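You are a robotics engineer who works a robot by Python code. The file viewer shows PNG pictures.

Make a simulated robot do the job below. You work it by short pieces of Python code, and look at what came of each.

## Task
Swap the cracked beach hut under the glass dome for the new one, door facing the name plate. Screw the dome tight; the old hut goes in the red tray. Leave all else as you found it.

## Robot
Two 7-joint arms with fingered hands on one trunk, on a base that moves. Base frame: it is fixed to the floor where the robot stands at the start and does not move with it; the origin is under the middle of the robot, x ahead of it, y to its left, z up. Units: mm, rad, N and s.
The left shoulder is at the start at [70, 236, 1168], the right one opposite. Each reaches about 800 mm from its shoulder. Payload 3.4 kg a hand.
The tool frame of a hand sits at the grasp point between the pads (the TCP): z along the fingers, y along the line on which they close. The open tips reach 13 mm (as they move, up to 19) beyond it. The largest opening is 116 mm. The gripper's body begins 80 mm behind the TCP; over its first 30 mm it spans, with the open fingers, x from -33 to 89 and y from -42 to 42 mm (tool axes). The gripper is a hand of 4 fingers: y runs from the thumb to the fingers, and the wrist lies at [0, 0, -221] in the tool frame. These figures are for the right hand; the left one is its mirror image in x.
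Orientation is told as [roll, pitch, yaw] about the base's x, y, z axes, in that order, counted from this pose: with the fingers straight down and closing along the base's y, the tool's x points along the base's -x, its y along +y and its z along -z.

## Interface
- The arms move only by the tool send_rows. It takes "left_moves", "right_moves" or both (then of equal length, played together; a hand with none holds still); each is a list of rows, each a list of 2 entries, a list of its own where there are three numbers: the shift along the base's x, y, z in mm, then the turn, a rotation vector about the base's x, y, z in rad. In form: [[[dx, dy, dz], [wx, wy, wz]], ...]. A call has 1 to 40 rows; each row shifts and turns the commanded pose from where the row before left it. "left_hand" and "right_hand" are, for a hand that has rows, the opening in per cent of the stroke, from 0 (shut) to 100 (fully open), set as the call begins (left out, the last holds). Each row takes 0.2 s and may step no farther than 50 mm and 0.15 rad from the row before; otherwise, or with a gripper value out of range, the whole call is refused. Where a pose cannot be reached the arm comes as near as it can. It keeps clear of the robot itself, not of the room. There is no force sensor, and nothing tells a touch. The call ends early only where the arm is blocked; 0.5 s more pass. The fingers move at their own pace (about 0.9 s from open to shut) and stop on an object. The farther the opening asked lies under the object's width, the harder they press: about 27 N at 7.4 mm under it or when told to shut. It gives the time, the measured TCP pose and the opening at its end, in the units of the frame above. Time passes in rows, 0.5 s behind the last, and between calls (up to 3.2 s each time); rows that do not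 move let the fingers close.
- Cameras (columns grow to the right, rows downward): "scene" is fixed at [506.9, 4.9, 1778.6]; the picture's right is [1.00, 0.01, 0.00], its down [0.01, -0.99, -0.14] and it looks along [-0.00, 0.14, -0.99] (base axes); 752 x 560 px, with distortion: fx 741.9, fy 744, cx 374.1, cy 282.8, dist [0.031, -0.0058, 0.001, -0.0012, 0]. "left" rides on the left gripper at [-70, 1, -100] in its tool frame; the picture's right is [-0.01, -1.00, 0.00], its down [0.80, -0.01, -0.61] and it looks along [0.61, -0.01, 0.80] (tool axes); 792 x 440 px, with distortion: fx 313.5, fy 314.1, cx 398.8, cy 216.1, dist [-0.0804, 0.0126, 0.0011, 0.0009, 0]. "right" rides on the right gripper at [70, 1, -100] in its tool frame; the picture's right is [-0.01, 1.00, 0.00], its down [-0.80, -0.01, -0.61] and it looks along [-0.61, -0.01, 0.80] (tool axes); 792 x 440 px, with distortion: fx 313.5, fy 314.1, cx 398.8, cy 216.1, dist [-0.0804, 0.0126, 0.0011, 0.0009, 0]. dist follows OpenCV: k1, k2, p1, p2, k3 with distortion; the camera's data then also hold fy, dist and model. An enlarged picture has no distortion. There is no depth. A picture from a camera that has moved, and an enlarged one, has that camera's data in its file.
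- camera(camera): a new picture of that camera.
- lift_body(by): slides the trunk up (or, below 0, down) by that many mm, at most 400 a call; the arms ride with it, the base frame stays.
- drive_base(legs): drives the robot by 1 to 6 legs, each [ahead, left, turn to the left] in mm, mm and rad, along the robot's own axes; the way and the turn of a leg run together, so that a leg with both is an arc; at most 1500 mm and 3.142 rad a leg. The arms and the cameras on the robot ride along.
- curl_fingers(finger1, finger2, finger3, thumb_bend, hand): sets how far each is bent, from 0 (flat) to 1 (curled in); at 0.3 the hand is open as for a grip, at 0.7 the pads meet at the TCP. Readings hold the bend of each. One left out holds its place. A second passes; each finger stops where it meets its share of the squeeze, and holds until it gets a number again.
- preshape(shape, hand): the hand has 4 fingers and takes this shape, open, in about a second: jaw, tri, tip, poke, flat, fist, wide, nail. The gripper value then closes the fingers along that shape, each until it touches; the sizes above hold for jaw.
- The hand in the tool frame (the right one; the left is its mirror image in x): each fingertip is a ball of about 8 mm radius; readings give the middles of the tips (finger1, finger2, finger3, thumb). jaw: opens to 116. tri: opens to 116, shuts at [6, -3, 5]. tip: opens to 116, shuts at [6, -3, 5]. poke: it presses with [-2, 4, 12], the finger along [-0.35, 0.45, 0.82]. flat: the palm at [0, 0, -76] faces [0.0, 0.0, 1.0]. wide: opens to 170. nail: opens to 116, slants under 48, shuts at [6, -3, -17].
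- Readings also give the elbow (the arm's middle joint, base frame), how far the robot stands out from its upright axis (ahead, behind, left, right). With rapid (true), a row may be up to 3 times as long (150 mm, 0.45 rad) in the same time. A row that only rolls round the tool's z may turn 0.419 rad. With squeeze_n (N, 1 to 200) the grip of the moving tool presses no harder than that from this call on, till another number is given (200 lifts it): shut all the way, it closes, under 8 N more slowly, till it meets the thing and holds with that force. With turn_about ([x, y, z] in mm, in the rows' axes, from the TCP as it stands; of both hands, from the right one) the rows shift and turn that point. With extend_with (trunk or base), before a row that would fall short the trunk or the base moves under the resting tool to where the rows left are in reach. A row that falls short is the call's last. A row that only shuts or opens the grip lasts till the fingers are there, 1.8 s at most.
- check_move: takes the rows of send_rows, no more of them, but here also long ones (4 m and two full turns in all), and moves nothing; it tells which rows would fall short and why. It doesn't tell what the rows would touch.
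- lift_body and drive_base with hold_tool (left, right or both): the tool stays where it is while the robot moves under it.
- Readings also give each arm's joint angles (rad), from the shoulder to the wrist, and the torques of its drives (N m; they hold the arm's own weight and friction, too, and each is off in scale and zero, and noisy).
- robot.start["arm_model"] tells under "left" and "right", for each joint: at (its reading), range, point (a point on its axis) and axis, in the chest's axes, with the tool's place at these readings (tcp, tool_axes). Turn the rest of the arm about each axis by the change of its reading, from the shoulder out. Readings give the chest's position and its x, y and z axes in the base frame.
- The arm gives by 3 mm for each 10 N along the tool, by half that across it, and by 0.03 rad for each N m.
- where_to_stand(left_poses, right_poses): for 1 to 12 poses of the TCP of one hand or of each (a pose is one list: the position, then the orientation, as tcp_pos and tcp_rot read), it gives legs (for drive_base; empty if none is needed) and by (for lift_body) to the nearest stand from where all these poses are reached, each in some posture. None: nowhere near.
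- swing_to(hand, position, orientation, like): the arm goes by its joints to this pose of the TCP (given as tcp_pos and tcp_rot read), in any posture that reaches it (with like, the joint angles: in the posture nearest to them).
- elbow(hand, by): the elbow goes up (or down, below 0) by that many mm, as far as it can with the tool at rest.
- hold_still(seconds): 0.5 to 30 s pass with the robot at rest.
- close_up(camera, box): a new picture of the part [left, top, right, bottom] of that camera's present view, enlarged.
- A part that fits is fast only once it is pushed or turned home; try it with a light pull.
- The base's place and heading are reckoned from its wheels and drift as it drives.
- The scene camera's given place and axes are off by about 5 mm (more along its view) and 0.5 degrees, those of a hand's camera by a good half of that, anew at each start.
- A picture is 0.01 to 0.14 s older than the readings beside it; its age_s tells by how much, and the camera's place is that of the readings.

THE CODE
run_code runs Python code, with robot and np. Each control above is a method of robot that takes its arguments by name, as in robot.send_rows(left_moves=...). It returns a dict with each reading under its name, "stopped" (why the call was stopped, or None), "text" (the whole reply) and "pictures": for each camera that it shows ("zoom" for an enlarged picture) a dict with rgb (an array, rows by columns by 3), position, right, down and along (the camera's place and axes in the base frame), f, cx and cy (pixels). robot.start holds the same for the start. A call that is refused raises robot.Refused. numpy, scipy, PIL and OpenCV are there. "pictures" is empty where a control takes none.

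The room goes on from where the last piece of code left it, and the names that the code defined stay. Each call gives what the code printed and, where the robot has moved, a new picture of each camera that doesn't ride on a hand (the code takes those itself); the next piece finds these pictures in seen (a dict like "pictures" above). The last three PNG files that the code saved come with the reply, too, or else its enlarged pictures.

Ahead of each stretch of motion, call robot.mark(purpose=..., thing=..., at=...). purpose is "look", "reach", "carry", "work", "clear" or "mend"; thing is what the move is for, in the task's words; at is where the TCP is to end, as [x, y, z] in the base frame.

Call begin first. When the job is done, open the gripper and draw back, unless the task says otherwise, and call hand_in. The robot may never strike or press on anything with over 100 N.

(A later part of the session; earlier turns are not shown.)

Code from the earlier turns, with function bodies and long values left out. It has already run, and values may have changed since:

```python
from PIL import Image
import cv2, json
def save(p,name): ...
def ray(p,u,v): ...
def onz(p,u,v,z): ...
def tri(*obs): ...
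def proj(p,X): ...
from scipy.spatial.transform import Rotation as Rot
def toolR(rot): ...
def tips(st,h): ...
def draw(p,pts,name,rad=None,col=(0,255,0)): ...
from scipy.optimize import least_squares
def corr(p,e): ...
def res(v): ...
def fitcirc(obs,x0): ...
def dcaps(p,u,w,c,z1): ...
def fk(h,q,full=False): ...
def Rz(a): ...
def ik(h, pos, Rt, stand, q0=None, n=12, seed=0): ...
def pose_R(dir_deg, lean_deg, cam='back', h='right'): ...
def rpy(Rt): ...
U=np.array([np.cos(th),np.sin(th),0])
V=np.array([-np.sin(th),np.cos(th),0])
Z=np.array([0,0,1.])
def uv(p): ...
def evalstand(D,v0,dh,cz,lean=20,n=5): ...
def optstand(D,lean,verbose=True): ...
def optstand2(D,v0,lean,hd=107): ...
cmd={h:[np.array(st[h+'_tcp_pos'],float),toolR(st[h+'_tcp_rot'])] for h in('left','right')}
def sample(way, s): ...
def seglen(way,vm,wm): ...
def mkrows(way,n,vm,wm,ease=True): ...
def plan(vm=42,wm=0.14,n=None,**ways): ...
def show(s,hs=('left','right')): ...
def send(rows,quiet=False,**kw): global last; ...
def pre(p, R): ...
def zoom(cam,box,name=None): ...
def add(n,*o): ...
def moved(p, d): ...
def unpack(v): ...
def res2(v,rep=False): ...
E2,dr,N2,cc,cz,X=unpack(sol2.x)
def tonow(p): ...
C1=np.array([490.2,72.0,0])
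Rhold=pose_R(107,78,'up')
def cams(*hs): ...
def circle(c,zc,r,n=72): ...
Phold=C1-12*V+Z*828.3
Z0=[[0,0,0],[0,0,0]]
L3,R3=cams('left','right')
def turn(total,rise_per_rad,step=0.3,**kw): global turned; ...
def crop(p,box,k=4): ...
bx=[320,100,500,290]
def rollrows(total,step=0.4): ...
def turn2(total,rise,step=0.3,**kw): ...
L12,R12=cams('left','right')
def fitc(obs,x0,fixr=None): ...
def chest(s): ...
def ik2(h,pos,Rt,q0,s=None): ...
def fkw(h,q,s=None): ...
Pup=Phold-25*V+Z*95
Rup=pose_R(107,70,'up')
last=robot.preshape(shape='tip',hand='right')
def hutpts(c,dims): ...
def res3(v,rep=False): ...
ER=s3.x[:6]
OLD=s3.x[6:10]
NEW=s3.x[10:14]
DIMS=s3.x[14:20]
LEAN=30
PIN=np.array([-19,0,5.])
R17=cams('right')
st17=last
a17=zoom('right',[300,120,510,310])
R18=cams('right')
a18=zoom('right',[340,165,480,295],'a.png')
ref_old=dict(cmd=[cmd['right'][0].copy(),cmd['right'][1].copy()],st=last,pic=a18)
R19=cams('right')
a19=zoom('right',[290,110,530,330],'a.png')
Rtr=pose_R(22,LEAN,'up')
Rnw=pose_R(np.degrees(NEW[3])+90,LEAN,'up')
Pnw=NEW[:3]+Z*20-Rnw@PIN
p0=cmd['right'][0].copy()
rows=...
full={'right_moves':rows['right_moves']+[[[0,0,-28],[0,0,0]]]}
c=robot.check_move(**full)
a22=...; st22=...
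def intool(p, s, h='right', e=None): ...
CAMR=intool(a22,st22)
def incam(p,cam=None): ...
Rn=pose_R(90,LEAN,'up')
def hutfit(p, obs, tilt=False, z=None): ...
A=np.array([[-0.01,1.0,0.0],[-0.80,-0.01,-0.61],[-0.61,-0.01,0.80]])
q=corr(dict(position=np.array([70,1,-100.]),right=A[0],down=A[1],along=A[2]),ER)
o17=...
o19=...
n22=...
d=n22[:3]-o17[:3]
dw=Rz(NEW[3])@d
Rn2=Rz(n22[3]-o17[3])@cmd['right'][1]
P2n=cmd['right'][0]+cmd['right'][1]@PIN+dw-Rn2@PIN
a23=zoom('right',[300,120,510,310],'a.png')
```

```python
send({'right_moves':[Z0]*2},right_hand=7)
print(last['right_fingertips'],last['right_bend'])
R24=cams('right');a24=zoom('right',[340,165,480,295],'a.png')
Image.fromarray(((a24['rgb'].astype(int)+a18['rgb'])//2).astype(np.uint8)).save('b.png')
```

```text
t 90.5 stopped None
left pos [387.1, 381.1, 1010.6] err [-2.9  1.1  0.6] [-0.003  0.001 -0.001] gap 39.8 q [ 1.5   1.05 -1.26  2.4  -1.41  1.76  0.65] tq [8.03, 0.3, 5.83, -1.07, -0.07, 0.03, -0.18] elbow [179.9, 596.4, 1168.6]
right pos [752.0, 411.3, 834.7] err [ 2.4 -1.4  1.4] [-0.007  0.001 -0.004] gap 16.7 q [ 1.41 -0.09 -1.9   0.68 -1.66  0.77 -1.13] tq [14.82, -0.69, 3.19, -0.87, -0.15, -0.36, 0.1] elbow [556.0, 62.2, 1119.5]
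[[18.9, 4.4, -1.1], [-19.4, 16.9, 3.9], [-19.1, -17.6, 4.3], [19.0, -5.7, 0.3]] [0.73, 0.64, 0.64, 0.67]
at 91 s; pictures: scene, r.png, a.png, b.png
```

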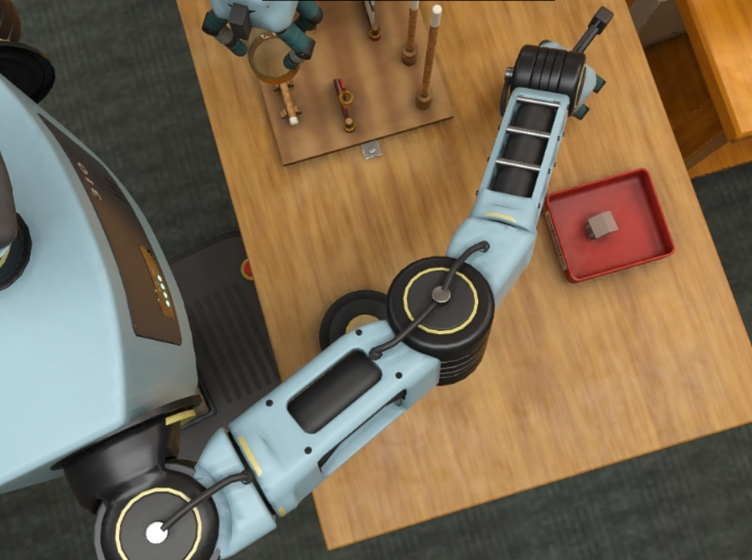

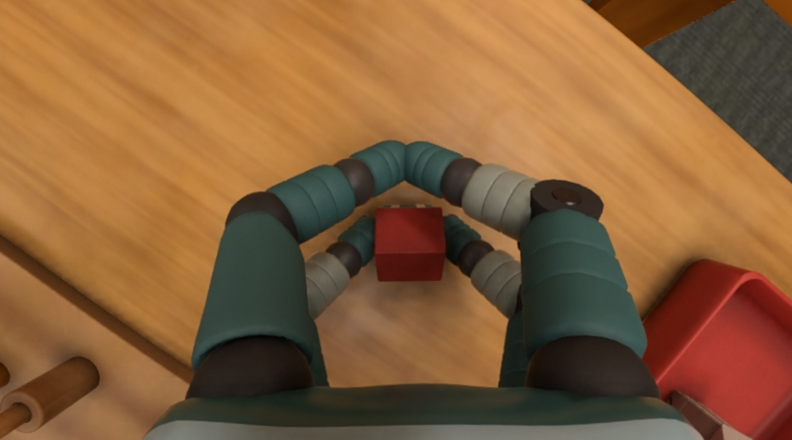

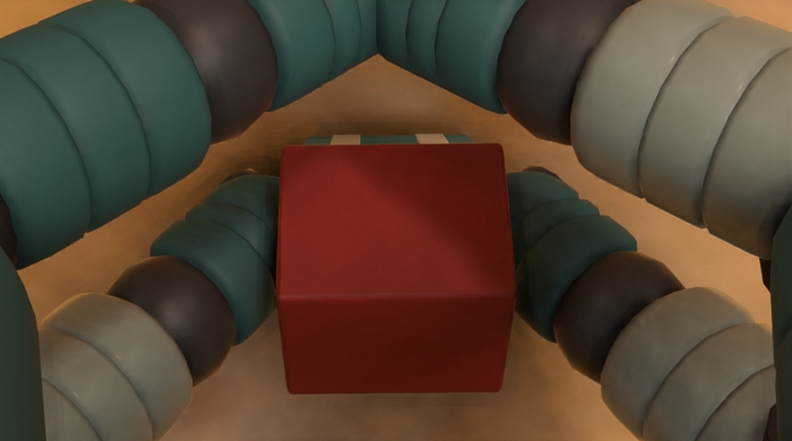

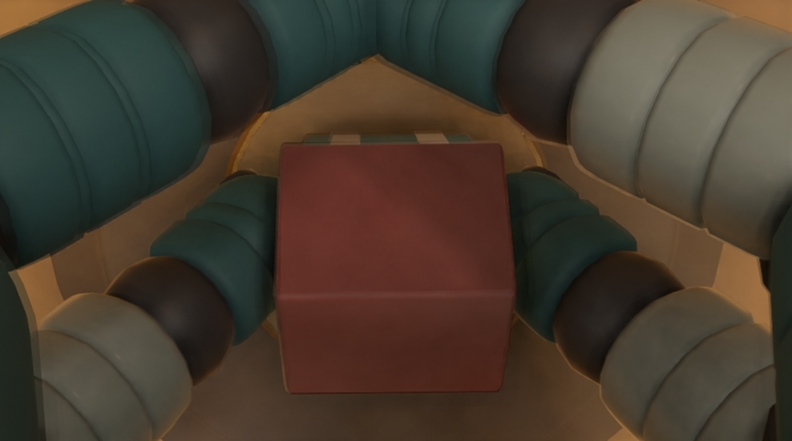

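```python
Pref,Rref=ref_old['cmd']
p0=cmd['right'][0].copy()
robot.mark(purpose='carry',thing='new beach hut onto the base, door to the name plate',at=Pref.tolist())
rows=plan(vm=34,wm=0.14,right=[(p0+Z*25,cmd['right'][1]),(np.array([730,350,895.]),pose_R(42,LEAN,'up')),(np.array([640,190,915.]),pose_R(-10,LEAN,'up')),(Pref+Z*42+U*15,pose_R(-68,LEAN,'up')),(Pref+Z*27,Rref),(Pref+Z*12,Rref)])
c=robot.check_move(**rows);print(len(rows['right_moves']),c['text'][:200])
if c['text'].startswith('every'):
    send(rows);R25=cams('right');st25=last
    a25=zoom('right',[290,110,530,330],'a.png')
    Image.fromarray(((a25['rgb'].astype(int)+a19['rgb'])//2).astype(np.uint8)).save('b.png')
```

```text
20 every row is in reach
right fingertips at the last pose, as now bent (base frame): [[497.0, 41.0, 897.0], [475.0, 66.0, 874.0], [508.0, 76.0, 874.0], [506.0, 43.0, 896.0]]
t 96.7 stopped None
left pos [387.3, 380.7, 1010.7] err [-2.7  0.7  0.7] [-0.003  0.001 -0.001] gap 40.2 q [ 1.51  1.05 -1.27  2.4  -1.41  1.76  0.64] tq [8.11, 0.4, 5.78, -1.03, -0.07, 0.03, -0.19] elbow [179.9, 596.4, 1168.6]
right pos [496.3, 57.6, 887.0] err [ 2.2 -1.4  0.8] [ 0.001 -0.001 -0.004] gap 16.7 q [ 1.74  0.45 -2.04  2.25 -1.52  1.66  1.92] tq [9.73, 0.22, 3.41, 0.83, 0.19, 0.35, 0.11] elbow [610.4, -77.2, 1200.3]
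at 97 s; pictures: scene, r.png, a.png, b.png
```

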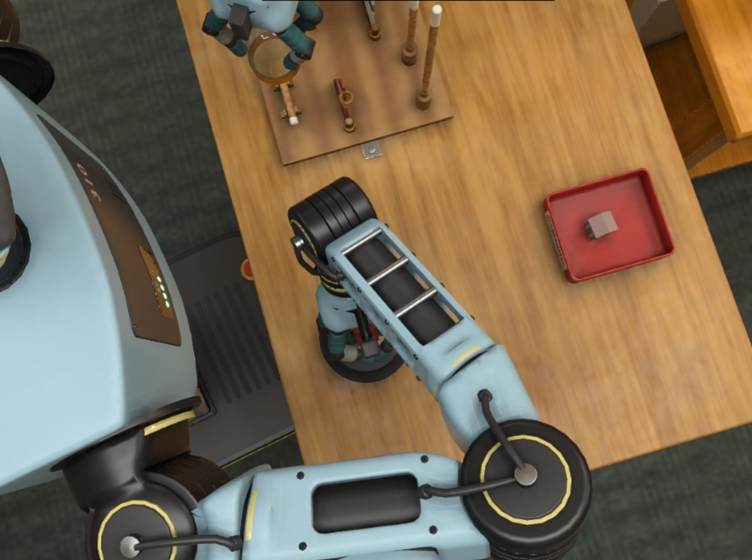

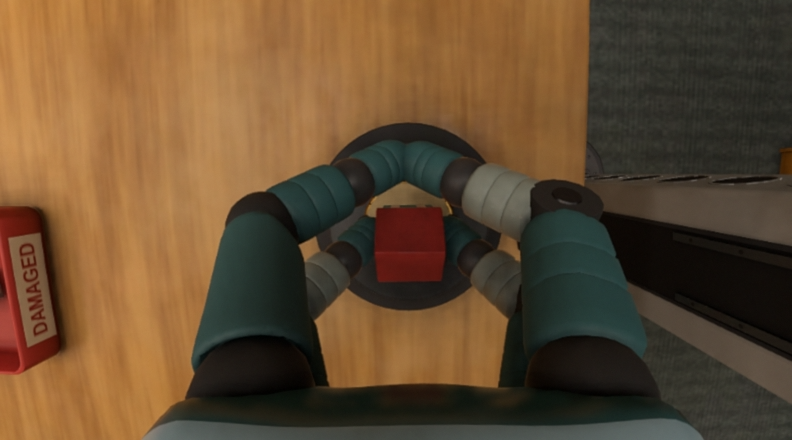

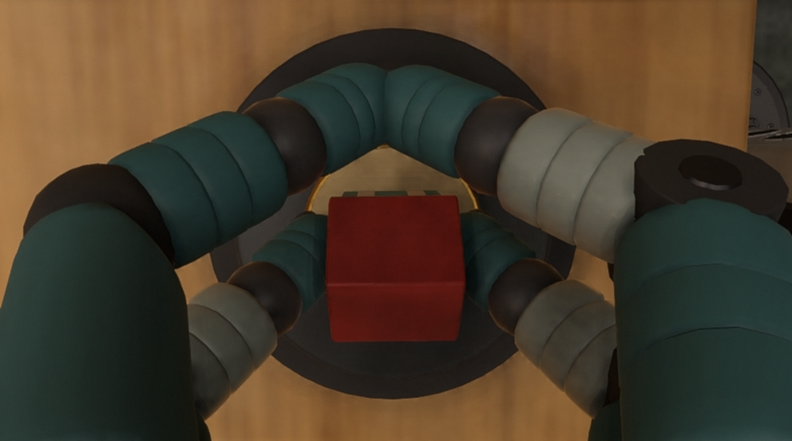

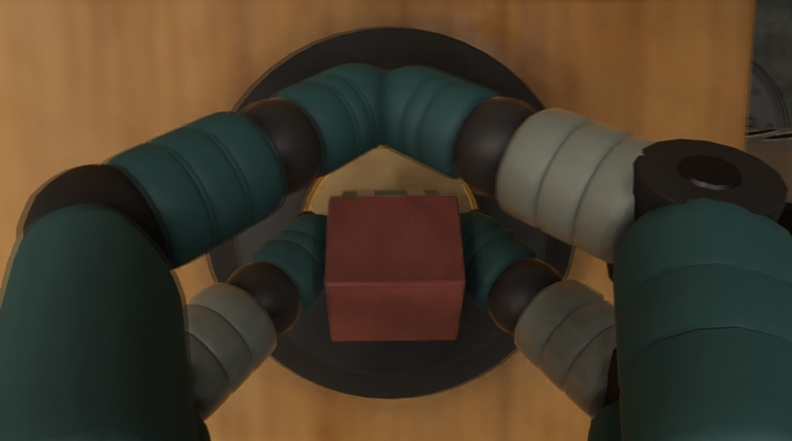

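```python
from scipy.ndimage import map_coordinates
def basefit(p,z0,q=None,Rl=None,pin=PIN,dbg=None,R=60.3,c0=(0,0)):
    # centre of the base's rim (level axes, from the pinch point)
    q=q or incam(p);Rl=Rn if Rl is None else Rl
    im=p['rgb'].astype(float);g=im[...,0]-im[...,2]
    pts=[]
    for a in np.linspace(0,2*np.pi,180,endpoint=False):
        r=np.linspace(R-7,R+7,113)
        X=np.c_[c0[0]+r*np.cos(a),c0[1]+r*np.sin(a),np.full(len(r),z0)]@Rl+pin
        uvp=proj(q,X)
        if uvp.min()<2 or uvp[:,0].max()>im.shape[1]-3 or uvp[:,1].max()>im.shape[0]-3: continue
        v=map_coordinates(g,[uvp[:,1],uvp[:,0]],order=1);red=map_coordinates(im[...,0],[uvp[:,1],uvp[:,0]],order=1)
        if not(v[-12:].min()>45 and v[:12].max()<22 and v[:12].min()>-6 and red[:12].max()<75): continue
        gr=np.convolve(np.gradient(red),np.ones(3)/3,'same');i=np.argmax(gr[3:-3])+3
        pts.append(uvp[i])
    pts=np.array(pts)
    def f(v):
        out=[]
        for u,w in pts:
            o,d=ray(q,u,w);o=Rl@(o-pin);d=Rl@d;X=o+d*(v[2]-o[2])/d[2];out.append(np.linalg.norm(X[:2]-v[:2])-R)
        return np.array(out)
    s=least_squares(f,[*c0,z0],loss='soft_l1',f_scale=.3)
    print('base',s.x.round(2),'n',len(pts),'rms',np.sqrt(np.mean(s.fun**2)).round(2))
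    if dbg:
        im=p['rgb'].copy()
        for u,w in pts: cv2.circle(im,(int(round(u)),int(round(w))),1,(0,255,0),-1)
        Image.fromarray(im).save(dbg)
    return s.x
b17=basefit(R17,-45,dbg='a.png');b18=basefit(R18,-45);b19=basefit(R19,-57);b25=basefit(R25,-57,dbg='b.png')
basefit(a19,-57);basefit(a25,-57)
n25=hutfit(a25,[('e-+',329,197),('e++',458,195),('r-',326,284),('r+',466,283),('e--',332,342),('e+-',458,341),('f-+',343,192),('f++',438,190)],tilt=True)
print(o17[:3]-b17,o19[:3]-b19,n25[:3]-b25)
```

```text
base [ -0.99  -2.38 -44.96] n 104 rms 0.13
base [ -0.88  -2.4  -45.12] n 102 rms 0.68
base [ -1.33  -2.21 -57.68] n 101 rms 0.14
base [  0.21  -2.77 -58.25] n 100 rms 0.14
base [ -1.08  -2.46 -57.34] n 83 rms 0.07
base [  0.34  -2.94 -57.95] n 83 rms 0.06
[ -0.27  -3.54 -16.43] yaw,tilts deg [0.3 0.4 0.1] res 1.0
[ 0.5809 -0.2251 27.8771] [ 0.7749 -1.0578 41.3059] [-0.4772 -0.7617 41.8275]
at 97 s; pictures: a.png, b.png
```

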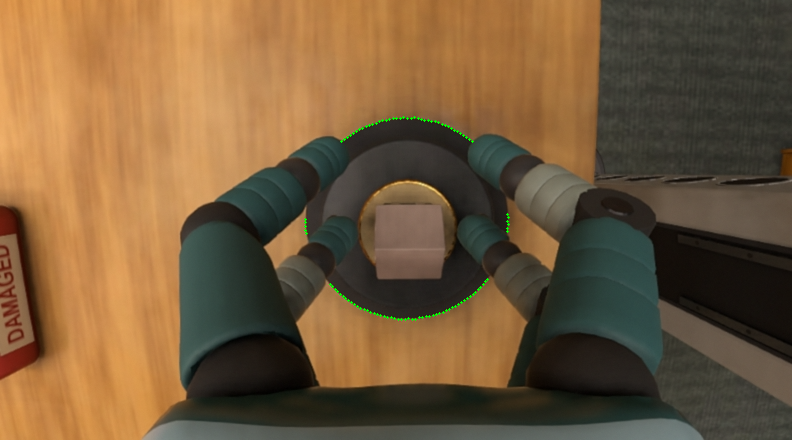

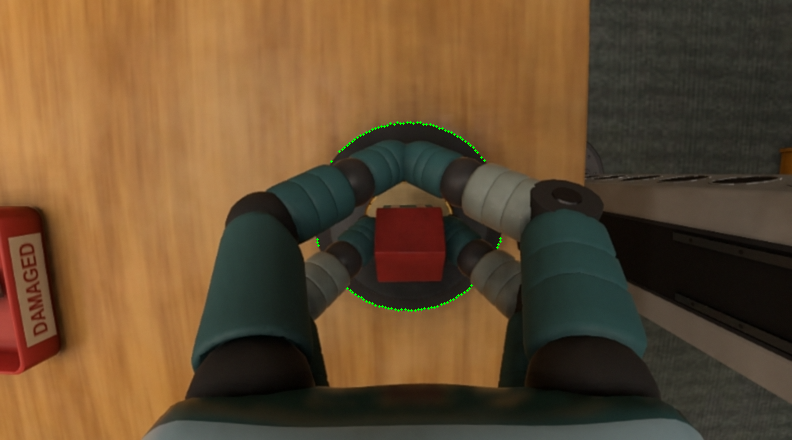

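```python
Ah=Rz(OLD[3]+np.pi);d=Ah@np.array([0.75,0.7,0])
send({'right_moves':[[(d-Z*2).tolist(),[0,0,0.003]]]+[[[0,0,-x],[0,0,0]] for x in (2.5,2,2,2,2,1.5)]})
print(last['right_fingertips'])
R26=cams('right');a26=zoom('right',[340,165,480,295],'a.png');b26=basefit(R26,-45)
Image.fromarray(((a26['rgb'].astype(int)+a18['rgb'])//2).astype(np.uint8)).save('b.png')
```

```text
t 101.2 stopped None
left pos [387.2, 380.6, 1010.7] err [-2.8  0.6  0.7] [-0.003  0.001 -0.001] gap 40.0 q [ 1.51  1.05 -1.27  2.4  -1.41  1.76  0.64] tq [8.0, 0.43, 5.75, -1.1, -0.07, 0.02, -0.19] elbow [179.9, 596.4, 1168.6]
right pos [495.2, 55.7, 873.3] err [ 1.6 -2.4  1.1] [ 0.003 -0.001 -0.007] gap 16.7 q [ 1.72  0.44 -2.07  2.23 -1.55  1.64  1.93] tq [9.92, 0.11, 3.3, 1.11, 0.19, 0.03, 0.09] elbow [611.7, -69.0, 1198.0]
[[18.9, 4.4, -1.1], [-19.4, 16.9, 3.9], [-19.1, -17.6, 4.3], [19.0, -5.7, 0.3]]
base [ -0.6   -3.81 -44.73] n 105 rms 0.45
at 102 s; pictures: scene, r.png, a.png, b.png
```

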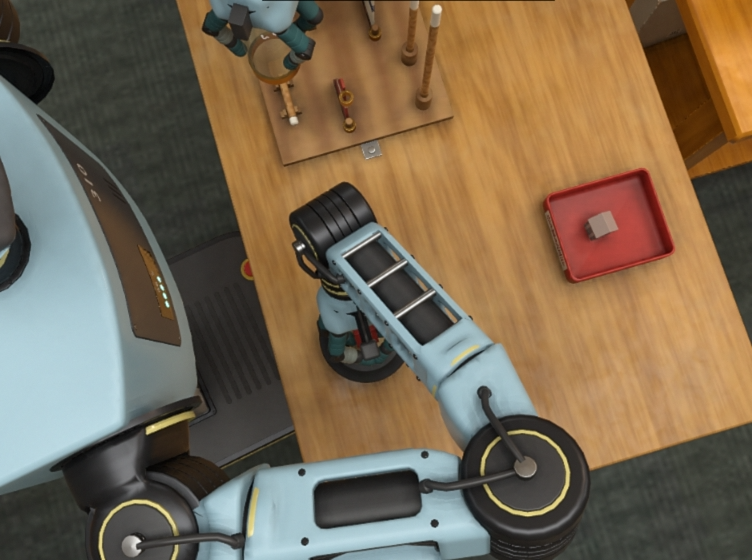

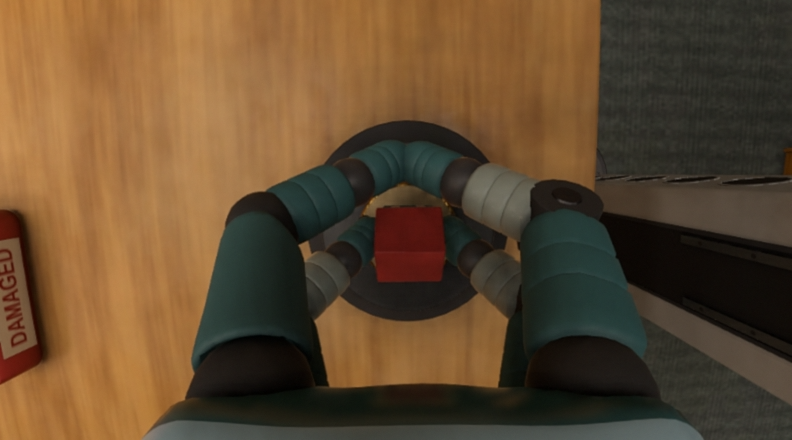

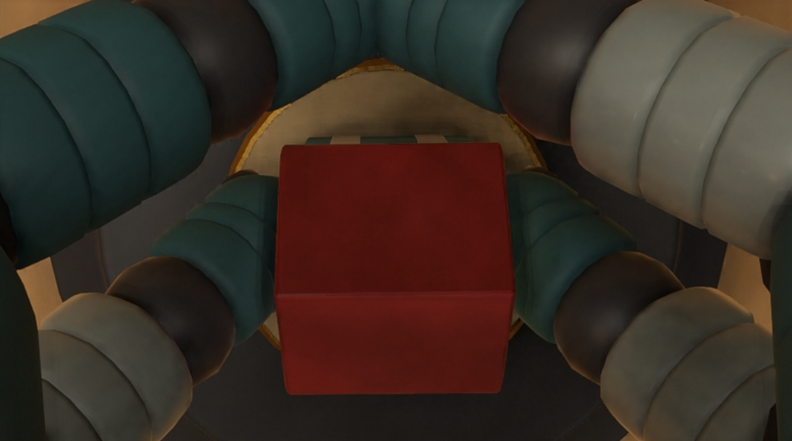

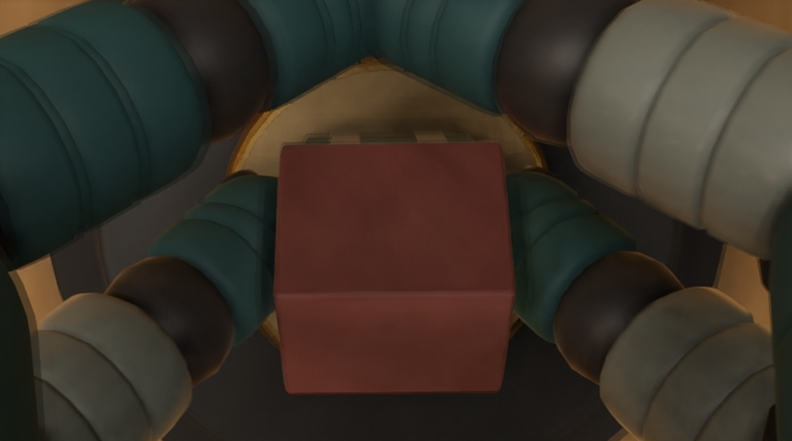

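```python
robot.mark(purpose='work',thing='press the new beach hut home on its pins',at=(cmd['right'][0]-Z*2).tolist())
send({'right_moves':[[[0,0,-1.2],[0,0,0]],[[0,0,-1.0],[0,0,0]]]})
R27=cams('right');b27=basefit(R27,-45);a27=zoom('right',[340,165,480,295],'a.png')
robot.mark(purpose='clear',thing='new beach hut',at=(cmd['right'][0]+Z*50).tolist())
send({'right_moves':[[[0,0,2.2],[0,0,0]]]},right_hand=42)
R28=cams('right');b28=basefit(R28,-45);a28=zoom('right',[300,120,510,310],'b.png')
```

```text
t 102.6 stopped None
left pos [387.2, 380.5, 1010.6] err [-2.8  0.5  0.6] [-0.003  0.001 -0.001] gap 40.0 q [ 1.51  1.05 -1.27  2.4  -1.41  1.76  0.64] tq [8.37, 0.42, 5.86, -0.77, -0.02, 0.04, -0.16] elbow [179.9, 596.4, 1168.6]
right pos [495.2, 56.1, 872.8] err [ 1.6 -2.   2.8] [ 0.006 -0.001 -0.006] gap 16.8 q [ 1.71  0.44 -2.07  2.23 -1.56  1.63  1.93] tq [8.46, 0.1, 3.05, 0.74, -0.08, -0.77, 0.11] elbow [612.1, -70.4, 1195.0]
base [ -0.43  -3.38 -44.32] n 103 rms 0.47
t 104.2 stopped None
left pos [387.3, 380.8, 1010.8] err [-2.7  0.8  0.8] [-0.003  0.001 -0.001] gap 40.1 q [ 1.51  1.05 -1.27  2.4  -1.41  1.76  0.64] tq [8.41, 0.78, 5.75, -0.77, -0.07, 0.03, -0.16] elbow [179.9, 596.4, 1168.6]
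right pos [495.5, 56.3, 872.4] err [ 1.9 -1.8  0.2] [ 0.005 -0.    -0.005] gap 47.4 q [ 1.72  0.44 -2.07  2.23 -1.56  1.64  1.92] tq [9.85, -0.48, 3.77, 0.96, 0.14, 0.46, 0.14] elbow [612.1, -70.4, 1195.0]
base [  0.21  -3.72 -43.8 ] n 103 rms 0.81
at 104 s; pictures: scene, a.png, r.png, b.png
```

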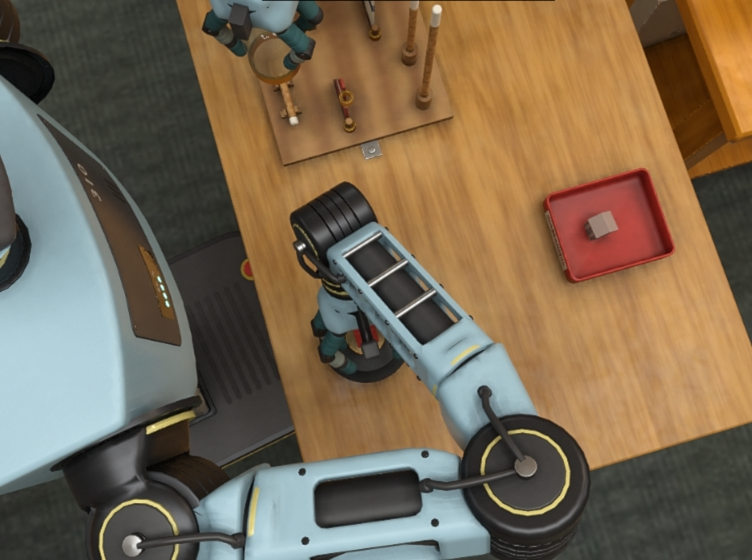

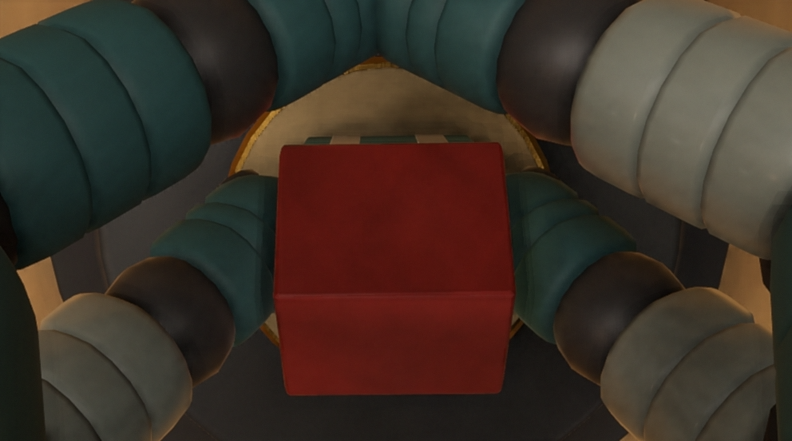

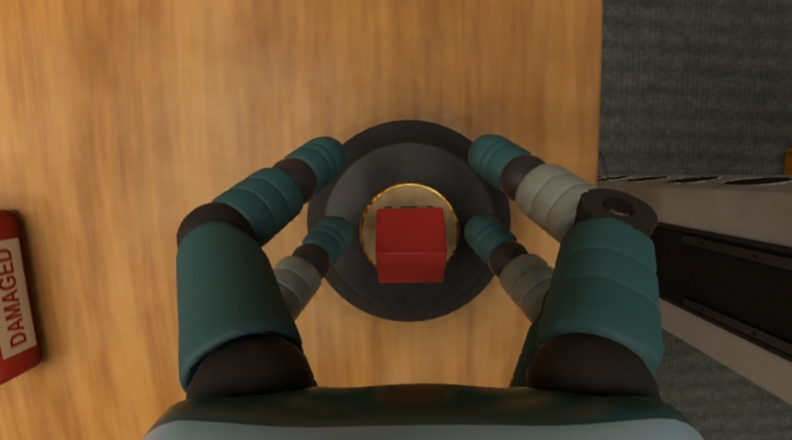

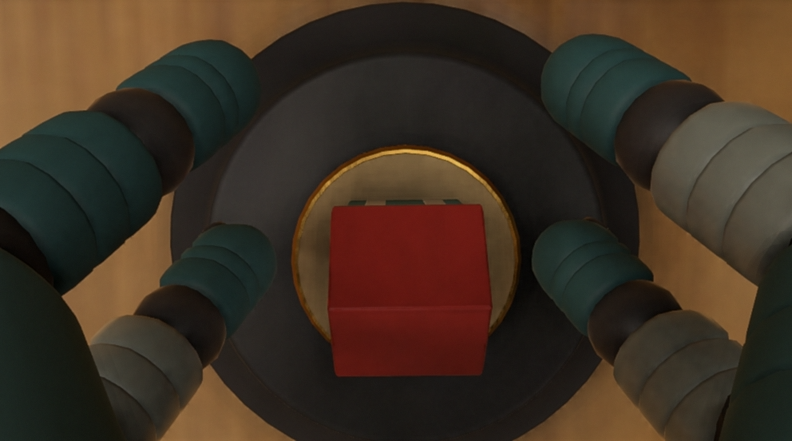

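```python
p0=cmd['right'][0].copy();Pa=p0+Z*58;Pb=Pup+Z*10-V*5
qs,e,_=ik2('right',Pa,Rref,np.array(last['right_joint angles']));qe,e2,_=ik2('right',Pb,Rup,np.array([0.63,1.84,-1.42,2.33,-0.15,0.73,2.48]));print(qs.round(2),qe.round(2),e,e2)
way=[(p0+Z*30,cmd['right'][1]),(Pa,Rref)]
for f in np.linspace(0,1,7)[1:]:
    p,R_=fkw('right',qs*(1-f)+qe*f)
    way.append((Pa*(1-f)+Pb*f+Z*25*np.sin(np.pi*f),R_ if f<1 else Rup))
    print((way[-1][0]+np.array(last['right_fingertips'])@way[-1][1].T)[:,2].min().round(),end=' ')
rows=plan(vm=25,wm=0.148,right=way);c=robot.check_move(**rows);print(len(rows['right_moves']),c['text'][:200])
if c['text'].startswith('every'):
    robot.mark(purpose='reach',thing='base of the glass dome',at=Phold.tolist())
    send(rows)
    last=robot.preshape(shape='wide',hand='right')
    R29=cams('right');s29=zoom('scene',[305,280,425,395],'a.png')
```

```text
[ 2.02  0.39 -2.11  2.27 -1.3   1.54  1.85] [ 0.4   1.86 -1.21  2.31 -0.05  0.74  2.39] 0.0 0.0
918.0 919.0 919.0 918.0 916.0 913.0 27 every row is in reach
right fingertips at the last pose, as now bent (base frame): [[530.0, 50.0, 950.0], [537.0, 38.0, 915.0], [474.0, 19.0, 915.0], [472.0, 31.0, 951.0]]
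t 111.1 stopped None
left pos [389.2, 379.9, 1009.4] err [-0.8 -0.1 -0.6] [-0.     0.002 -0.001] gap 39.6 q [ 1.52  1.05 -1.26  2.39 -1.4   1.77  0.64] tq [8.12, 0.2, 5.74, -1.05, -0.07, 0.02, -0.19] elbow [180.7, 596.8, 1166.7]
right pos [504.9, 30.5, 934.0] err [ 2.5 -1.3  0.7] [-0.002 -0.    -0.003] gap 49.3 q [ 1.26  1.89 -1.94  2.33 -0.4   0.8   2.72] tq [2.41, 2.02, 3.32, 2.07, 0.54, 0.31, 0.14] elbow [400.9, -367.4, 1176.4]
at 112 s; pictures: scene, r.png, a.png
```

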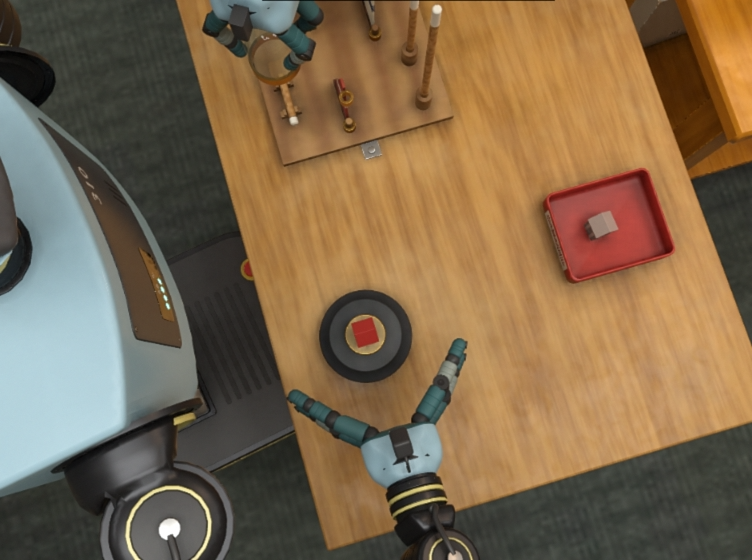

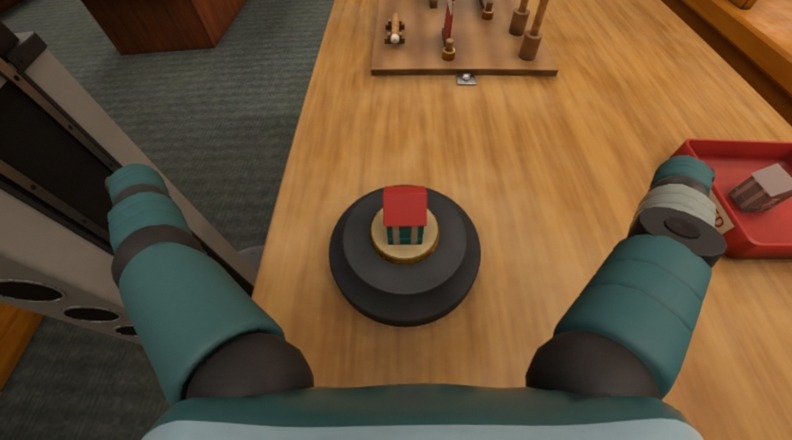

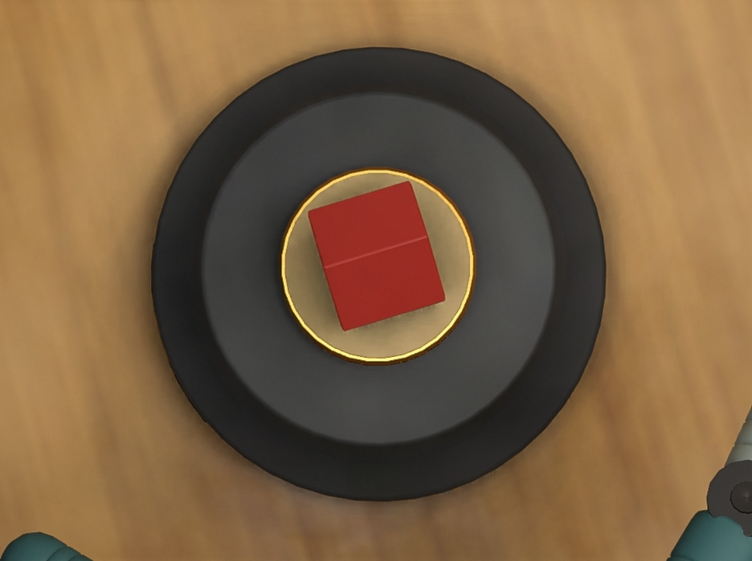

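```python
Rsc=pose_R(172,0,'up','left');Pab=C1+Z*958
robot.mark(purpose='carry',thing='glass dome back over the new hut',at=(C1+Z*888).tolist())
rowsL=plan(vm=32,wm=0.14,left=[(np.array([470,135,985.]),pose_R(150,0,'up','left')),(Pab+Z*8,Rsc),(Pab,Rsc)]);nl=len(rowsL['left_moves'])
rowsR=plan(n=9,right=[(Phold-20*V+Z*12,Rhold),(Phold,Rhold)])
rows={'left_moves':rowsL['left_moves'],'right_moves':rowsR['right_moves']+[Z0]*(nl-9)}
c=robot.check_move(**rows);print(nl,c['text'])
if c['text'].startswith('every'):
    send(rows,right_hand=88)
    L30,R30=cams('left','right');print(tips(last,'right').round(1),last['left_fingertips'])
    a30=zoom('right',[290,30,530,260],'a.png')
```

```text
15 every row is in reach
left fingertips at the last pose, as now bent (base frame): [[467.0, 48.0, 954.0], [504.0, 40.0, 954.0], [512.0, 97.0, 954.0], [474.0, 99.0, 955.0]]
right fingertips at the last pose, as now bent (base frame): [[588.0, 78.0, 850.0], [589.0, 71.0, 813.0], [412.0, 17.0, 813.0], [409.0, 23.0, 850.0]]
t 115.7 stopped None
left pos [488.8, 70.7, 958.5] err [-1.4 -1.3  0.5] [ 0.001 -0.    -0.003] gap 39.8 q [ 1.59 -0.2  -1.55  1.65 -1.55  1.59  2.82] tq [9.32, 0.72, 7.35, -0.1, -0.09, -0.01, -0.23] elbow [404.4, 364.3, 1172.8]
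right pos [496.3, 58.1, 828.5] err [ 2.6 -2.4  0.2] [-0.001 -0.001 -0.002] gap 151.2 q [ 1.13  1.41 -2.22  1.97  0.18  0.78  1.98] tq [4.88, 3.4, 2.19, 2.48, 0.26, 0.72, 0.09] elbow [501.8, -317.1, 1125.3]
[[576.4  80.  848.9]
 [578.5  73.4 811.9]
 [419.6  25.1 811.2]
 [417.8  31.9 848.5]] [[-19.2, 24.5, 3.9], [19.1, 28.9, 4.2], [19.4, -27.8, 4.0], [-18.7, -25.4, 3.2]]
at 116 s; pictures: scene, l.png, r.png, a.png
```

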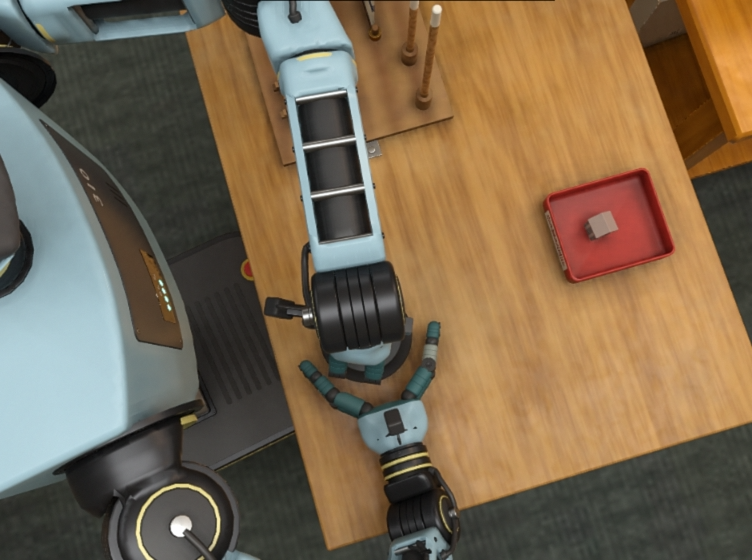

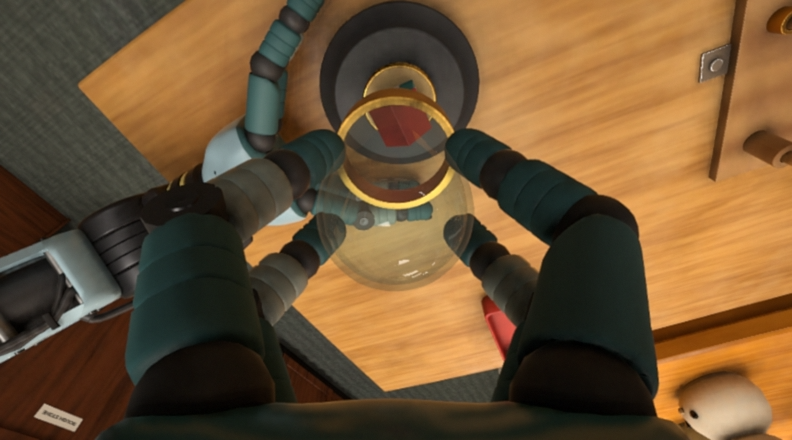

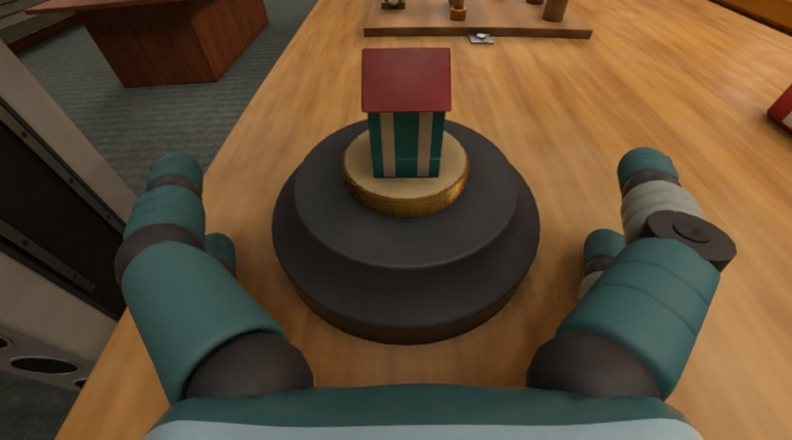

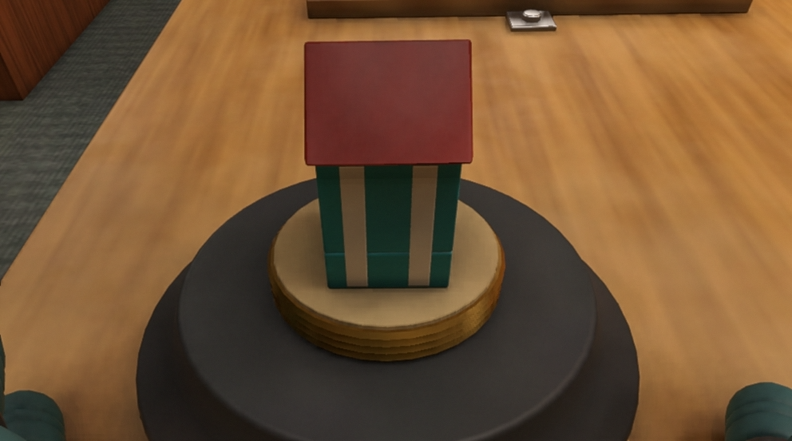

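```python
robot.mark(purpose='reach',thing='base of the glass dome',at=Phold.tolist())
send({'right_moves':[[(-1.0*U+1.8*V).tolist(),[0,0,0]],Z0]},right_hand=58)
print(last['right_fingertips'])
L31,R31=cams('left','right');st31=last
b31=zoom('left',[300,0,500,220],'a.png')
```

```text
t 116.7 stopped None
left pos [488.9, 71.1, 958.7] err [-1.3 -0.9  0.7] [-0.001  0.    -0.003] gap 39.8 q [ 1.59 -0.2  -1.54  1.65 -1.55  1.59  2.82] tq [9.66, -0.22, 7.29, -0.67, -0.03, 0.04, -0.2] elbow [406.2, 366.7, 1174.0]
right pos [493.9, 59.8, 828.1] err [ 1.7 -2.1 -0.2] [-0.001 -0.001  0.   ] gap 101.7 q [ 1.13  1.4  -2.21  1.98  0.18  0.78  1.98] tq [5.39, 3.76, 2.06, 2.27, 0.11, 0.73, 0.13] elbow [504.8, -316.6, 1124.9]
[[18.9, 59.5, 5.6], [-18.8, 64.6, 3.1], [-19.0, -64.7, 3.3], [18.6, -58.0, 4.0]]
at 117 s; pictures: scene, l.png, r.png, a.png
```

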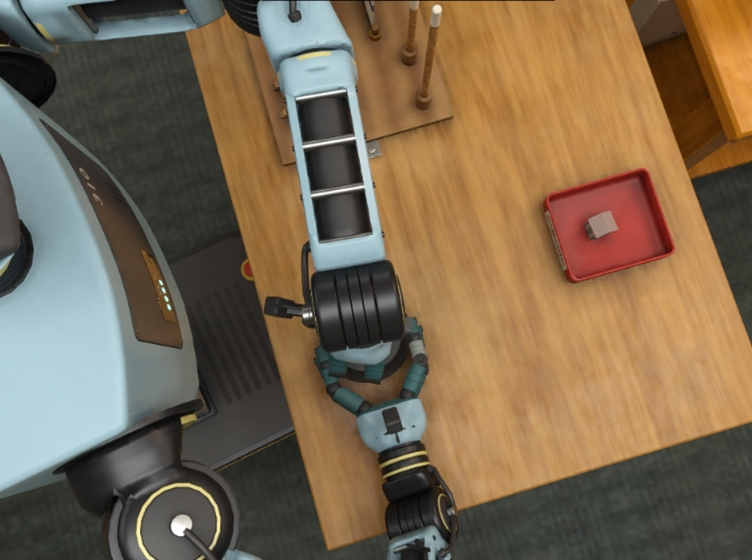

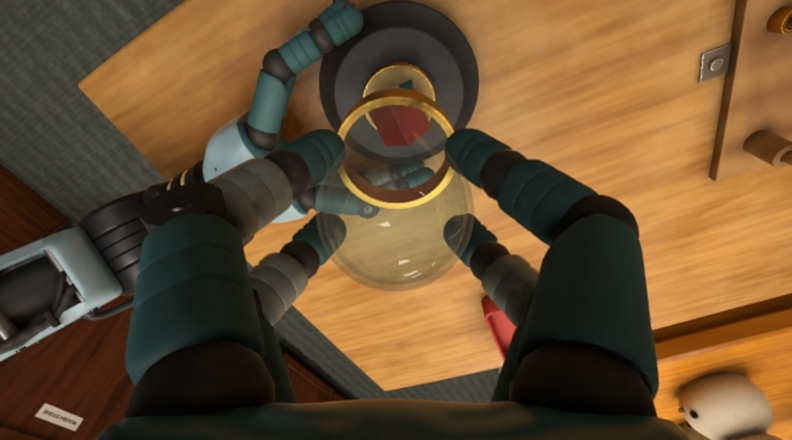

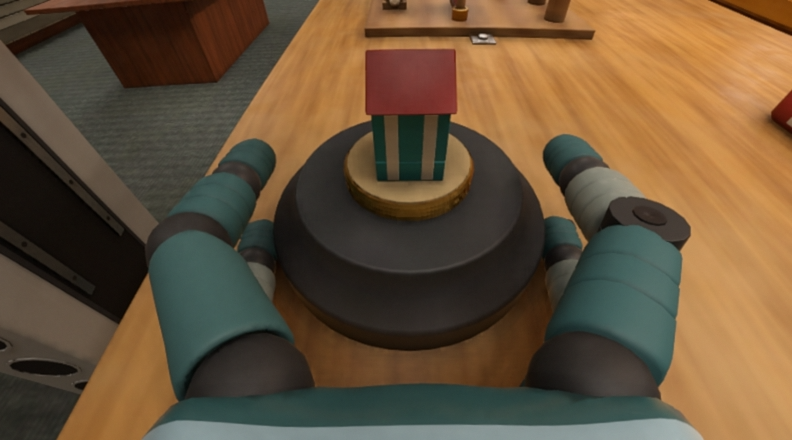

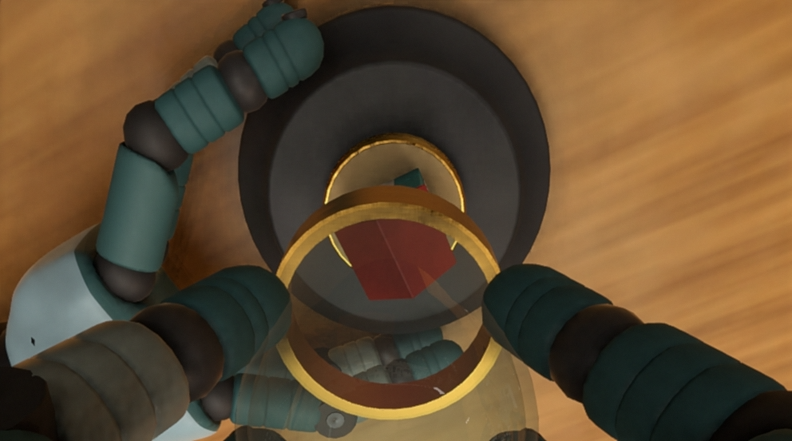

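```python
def fit3(p,pts,R,z0):
    f=lambda v:[np.linalg.norm(onz(p,u,w,v[2])[:2]-v[:2])-R for u,w in pts]
    s=least_squares(f,[490,72,z0]);print(s.x.round(2),np.round(s.fun,1));return s.x
def edgefit(p,c,z0,R,sign,span=2.0,chan=lambda im:im[...,0],minstep=8,dbg=None,n=120):
    im=cv2.GaussianBlur(p['rgb'].astype(float),(0,0),1);g=chan(im);pts=[]
    for a in np.linspace(0,2*np.pi,n,endpoint=False):
        r=np.linspace(R-span,R+span,41);X=np.c_[c[0]+r*np.cos(a),c[1]+r*np.sin(a),np.full(41,z0)];uvp=proj(p,X)
        if uvp.min()<2 or uvp[:,0].max()>im.shape[1]-3 or uvp[:,1].max()>im.shape[0]-3: continue
        v=map_coordinates(g,[uvp[:,1],uvp[:,0]],order=1);gr=sign*np.gradient(v);i=np.argmax(gr)
        if 2<i<38 and gr[i]*10>minstep: pts.append(uvp[i])
    f=lambda v:np.array([np.linalg.norm(onz(p,u,w,v[2])[:2]-v[:2])-R for u,w in pts])
    s=least_squares(f,[c[0],c[1],z0],loss='cauchy',f_scale=.2);print(s.x.round(2),len(pts),'inl',(abs(s.fun)<.3).sum());return s.x
b31C=corr(b31,E2['L'])
rg=fit3(b31C,[(390,203),(390,419),(300,376),(480,376),(286,261),(492,261),(330,216),(450,216)],29.6,919)
rg=edgefit(b31C,rg,rg[2],29.6,-1,span=1.2)
bs=edgefit(b31C,C1,814,60.3,1,span=4)
sp=edgefit(b31C,C1,831,46,-1,span=3,minstep=3)
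dk=edgefit(b31C,C1,840.5,25,-1,span=2.5)
draw(b31C,np.vstack([circle(rg,rg[2],29.6),circle(bs,bs[2],60.3),circle(sp,sp[2],46),circle(dk,dk[2],25)]),'a.png')
print(b31['position'],last['left_tcp_pos'])
```

```text
[491.4   69.25 917.16] [-0.1  0.8 -0.5 -0.4 -0.2 -0.3  0.3  0.4]
[490.28  69.15 919.93] 94 inl 88
[489.34  70.76 812.92] 89 inl 75
[489.82  70.72 827.95] 118 inl 89
[489.56  70.73 837.75] 86 inl 61
[ 420.6   80.1 1057.6] [488.9, 71.1, 958.7]
at 117 s; pictures: a.png
```

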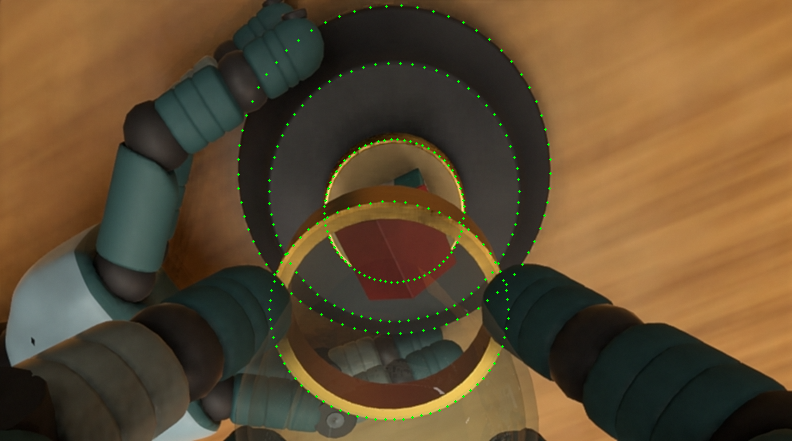

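```python
robot.mark(purpose='carry',thing='glass dome onto its base',at=(C1+Z*887).tolist())
send({'left_moves':[[[-0.5,1.5,-6],[0,0,0]]]+[[[0,0,-d],[0,0,0]] for d in (12,13,12,10,6,3)]})
L32,R32=cams('left','right');st32=last
a32=zoom('right',[290,30,530,260],'a.png');b32=zoom('left',[290,0,510,220],'b.png')
```

```text
t 118.8 stopped None
left pos [489.8, 73.5, 897.2] err [0.1 0.  1.2] [-0.001  0.    -0.003] gap 39.8 q [ 1.5  -0.19 -1.68  1.65 -1.65  1.48  2.82] tq [9.32, -0.08, 7.19, 0.17, -0.05, 0.03, -0.17] elbow [399.9, 368.3, 1146.7]
right pos [494.0, 59.9, 828.3] err [ 1.8 -2.   0. ] [ 0.001 -0.     0.   ] gap 99.0 q [ 1.13  1.4  -2.21  1.98  0.19  0.78  1.98] tq [5.28, 3.91, 2.63, 2.78, 0.26, 0.9, 0.18] elbow [504.8, -316.6, 1124.9]
at 119 s; pictures: scene, r.png, a.png, b.png
```

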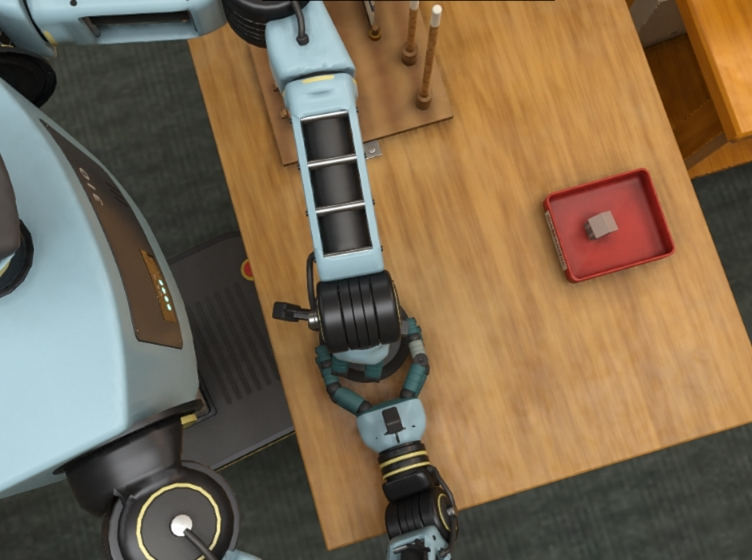

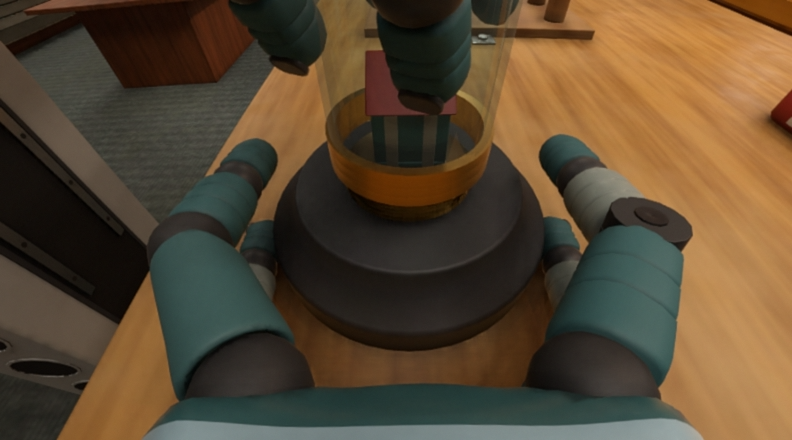

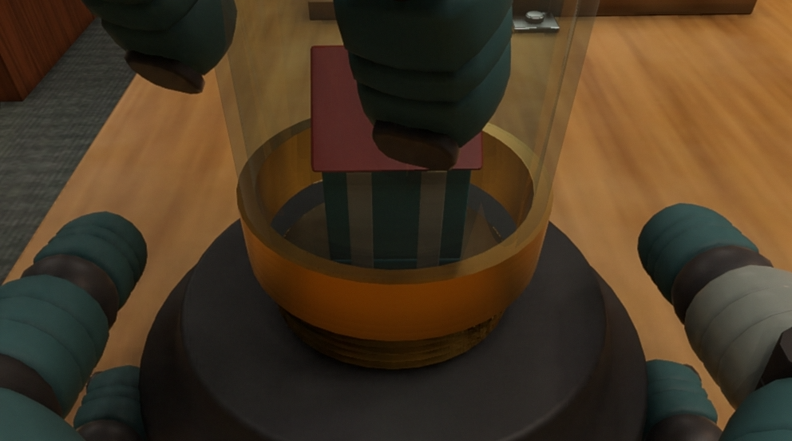

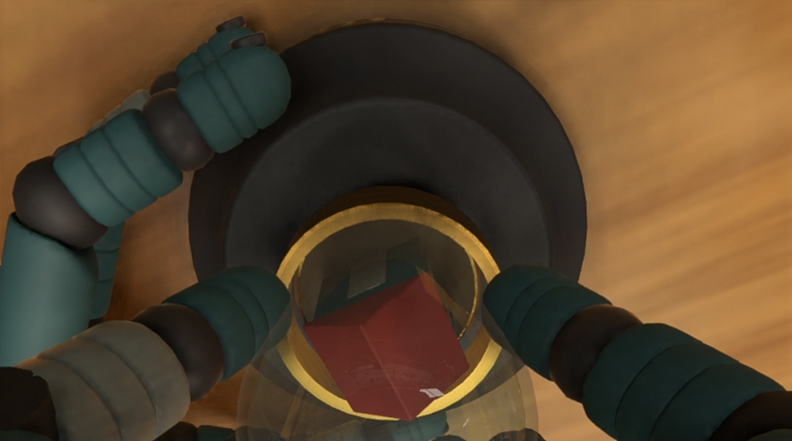

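```python
send({'left_moves':[[[0,0,-d],[0,0,0]] for d in (3,3,2,2,1)]})
R33=cams('right')
Image.fromarray(np.hstack([crop(R3,bx,3),crop(R12,bx,3),crop(R33,bx,3)])).save('a.png')
```

```text
t 120.4 stopped None
left pos [490.1, 72.6, 886.5] err [ 0.4 -0.9  1.5] [-0.004 -0.002 -0.006] gap 39.8 q [ 1.49 -0.19 -1.7   1.64 -1.66  1.46  2.82] tq [9.06, 0.5, 5.45, -0.53, -0.34, 0.17, -0.19] elbow [405.6, 366.4, 1144.1]
right pos [494.1, 59.5, 828.4] err [ 1.9 -2.4  0.1] [-0.001 -0.001  0.   ] gap 99.5 q [ 1.13  1.4  -2.21  1.98  0.18  0.78  1.98] tq [5.68, 2.77, 2.03, 3.11, 0.17, 1.0, 0.07] elbow [504.8, -316.6, 1124.9]
at 120 s; pictures: scene, r.png, a.png
```

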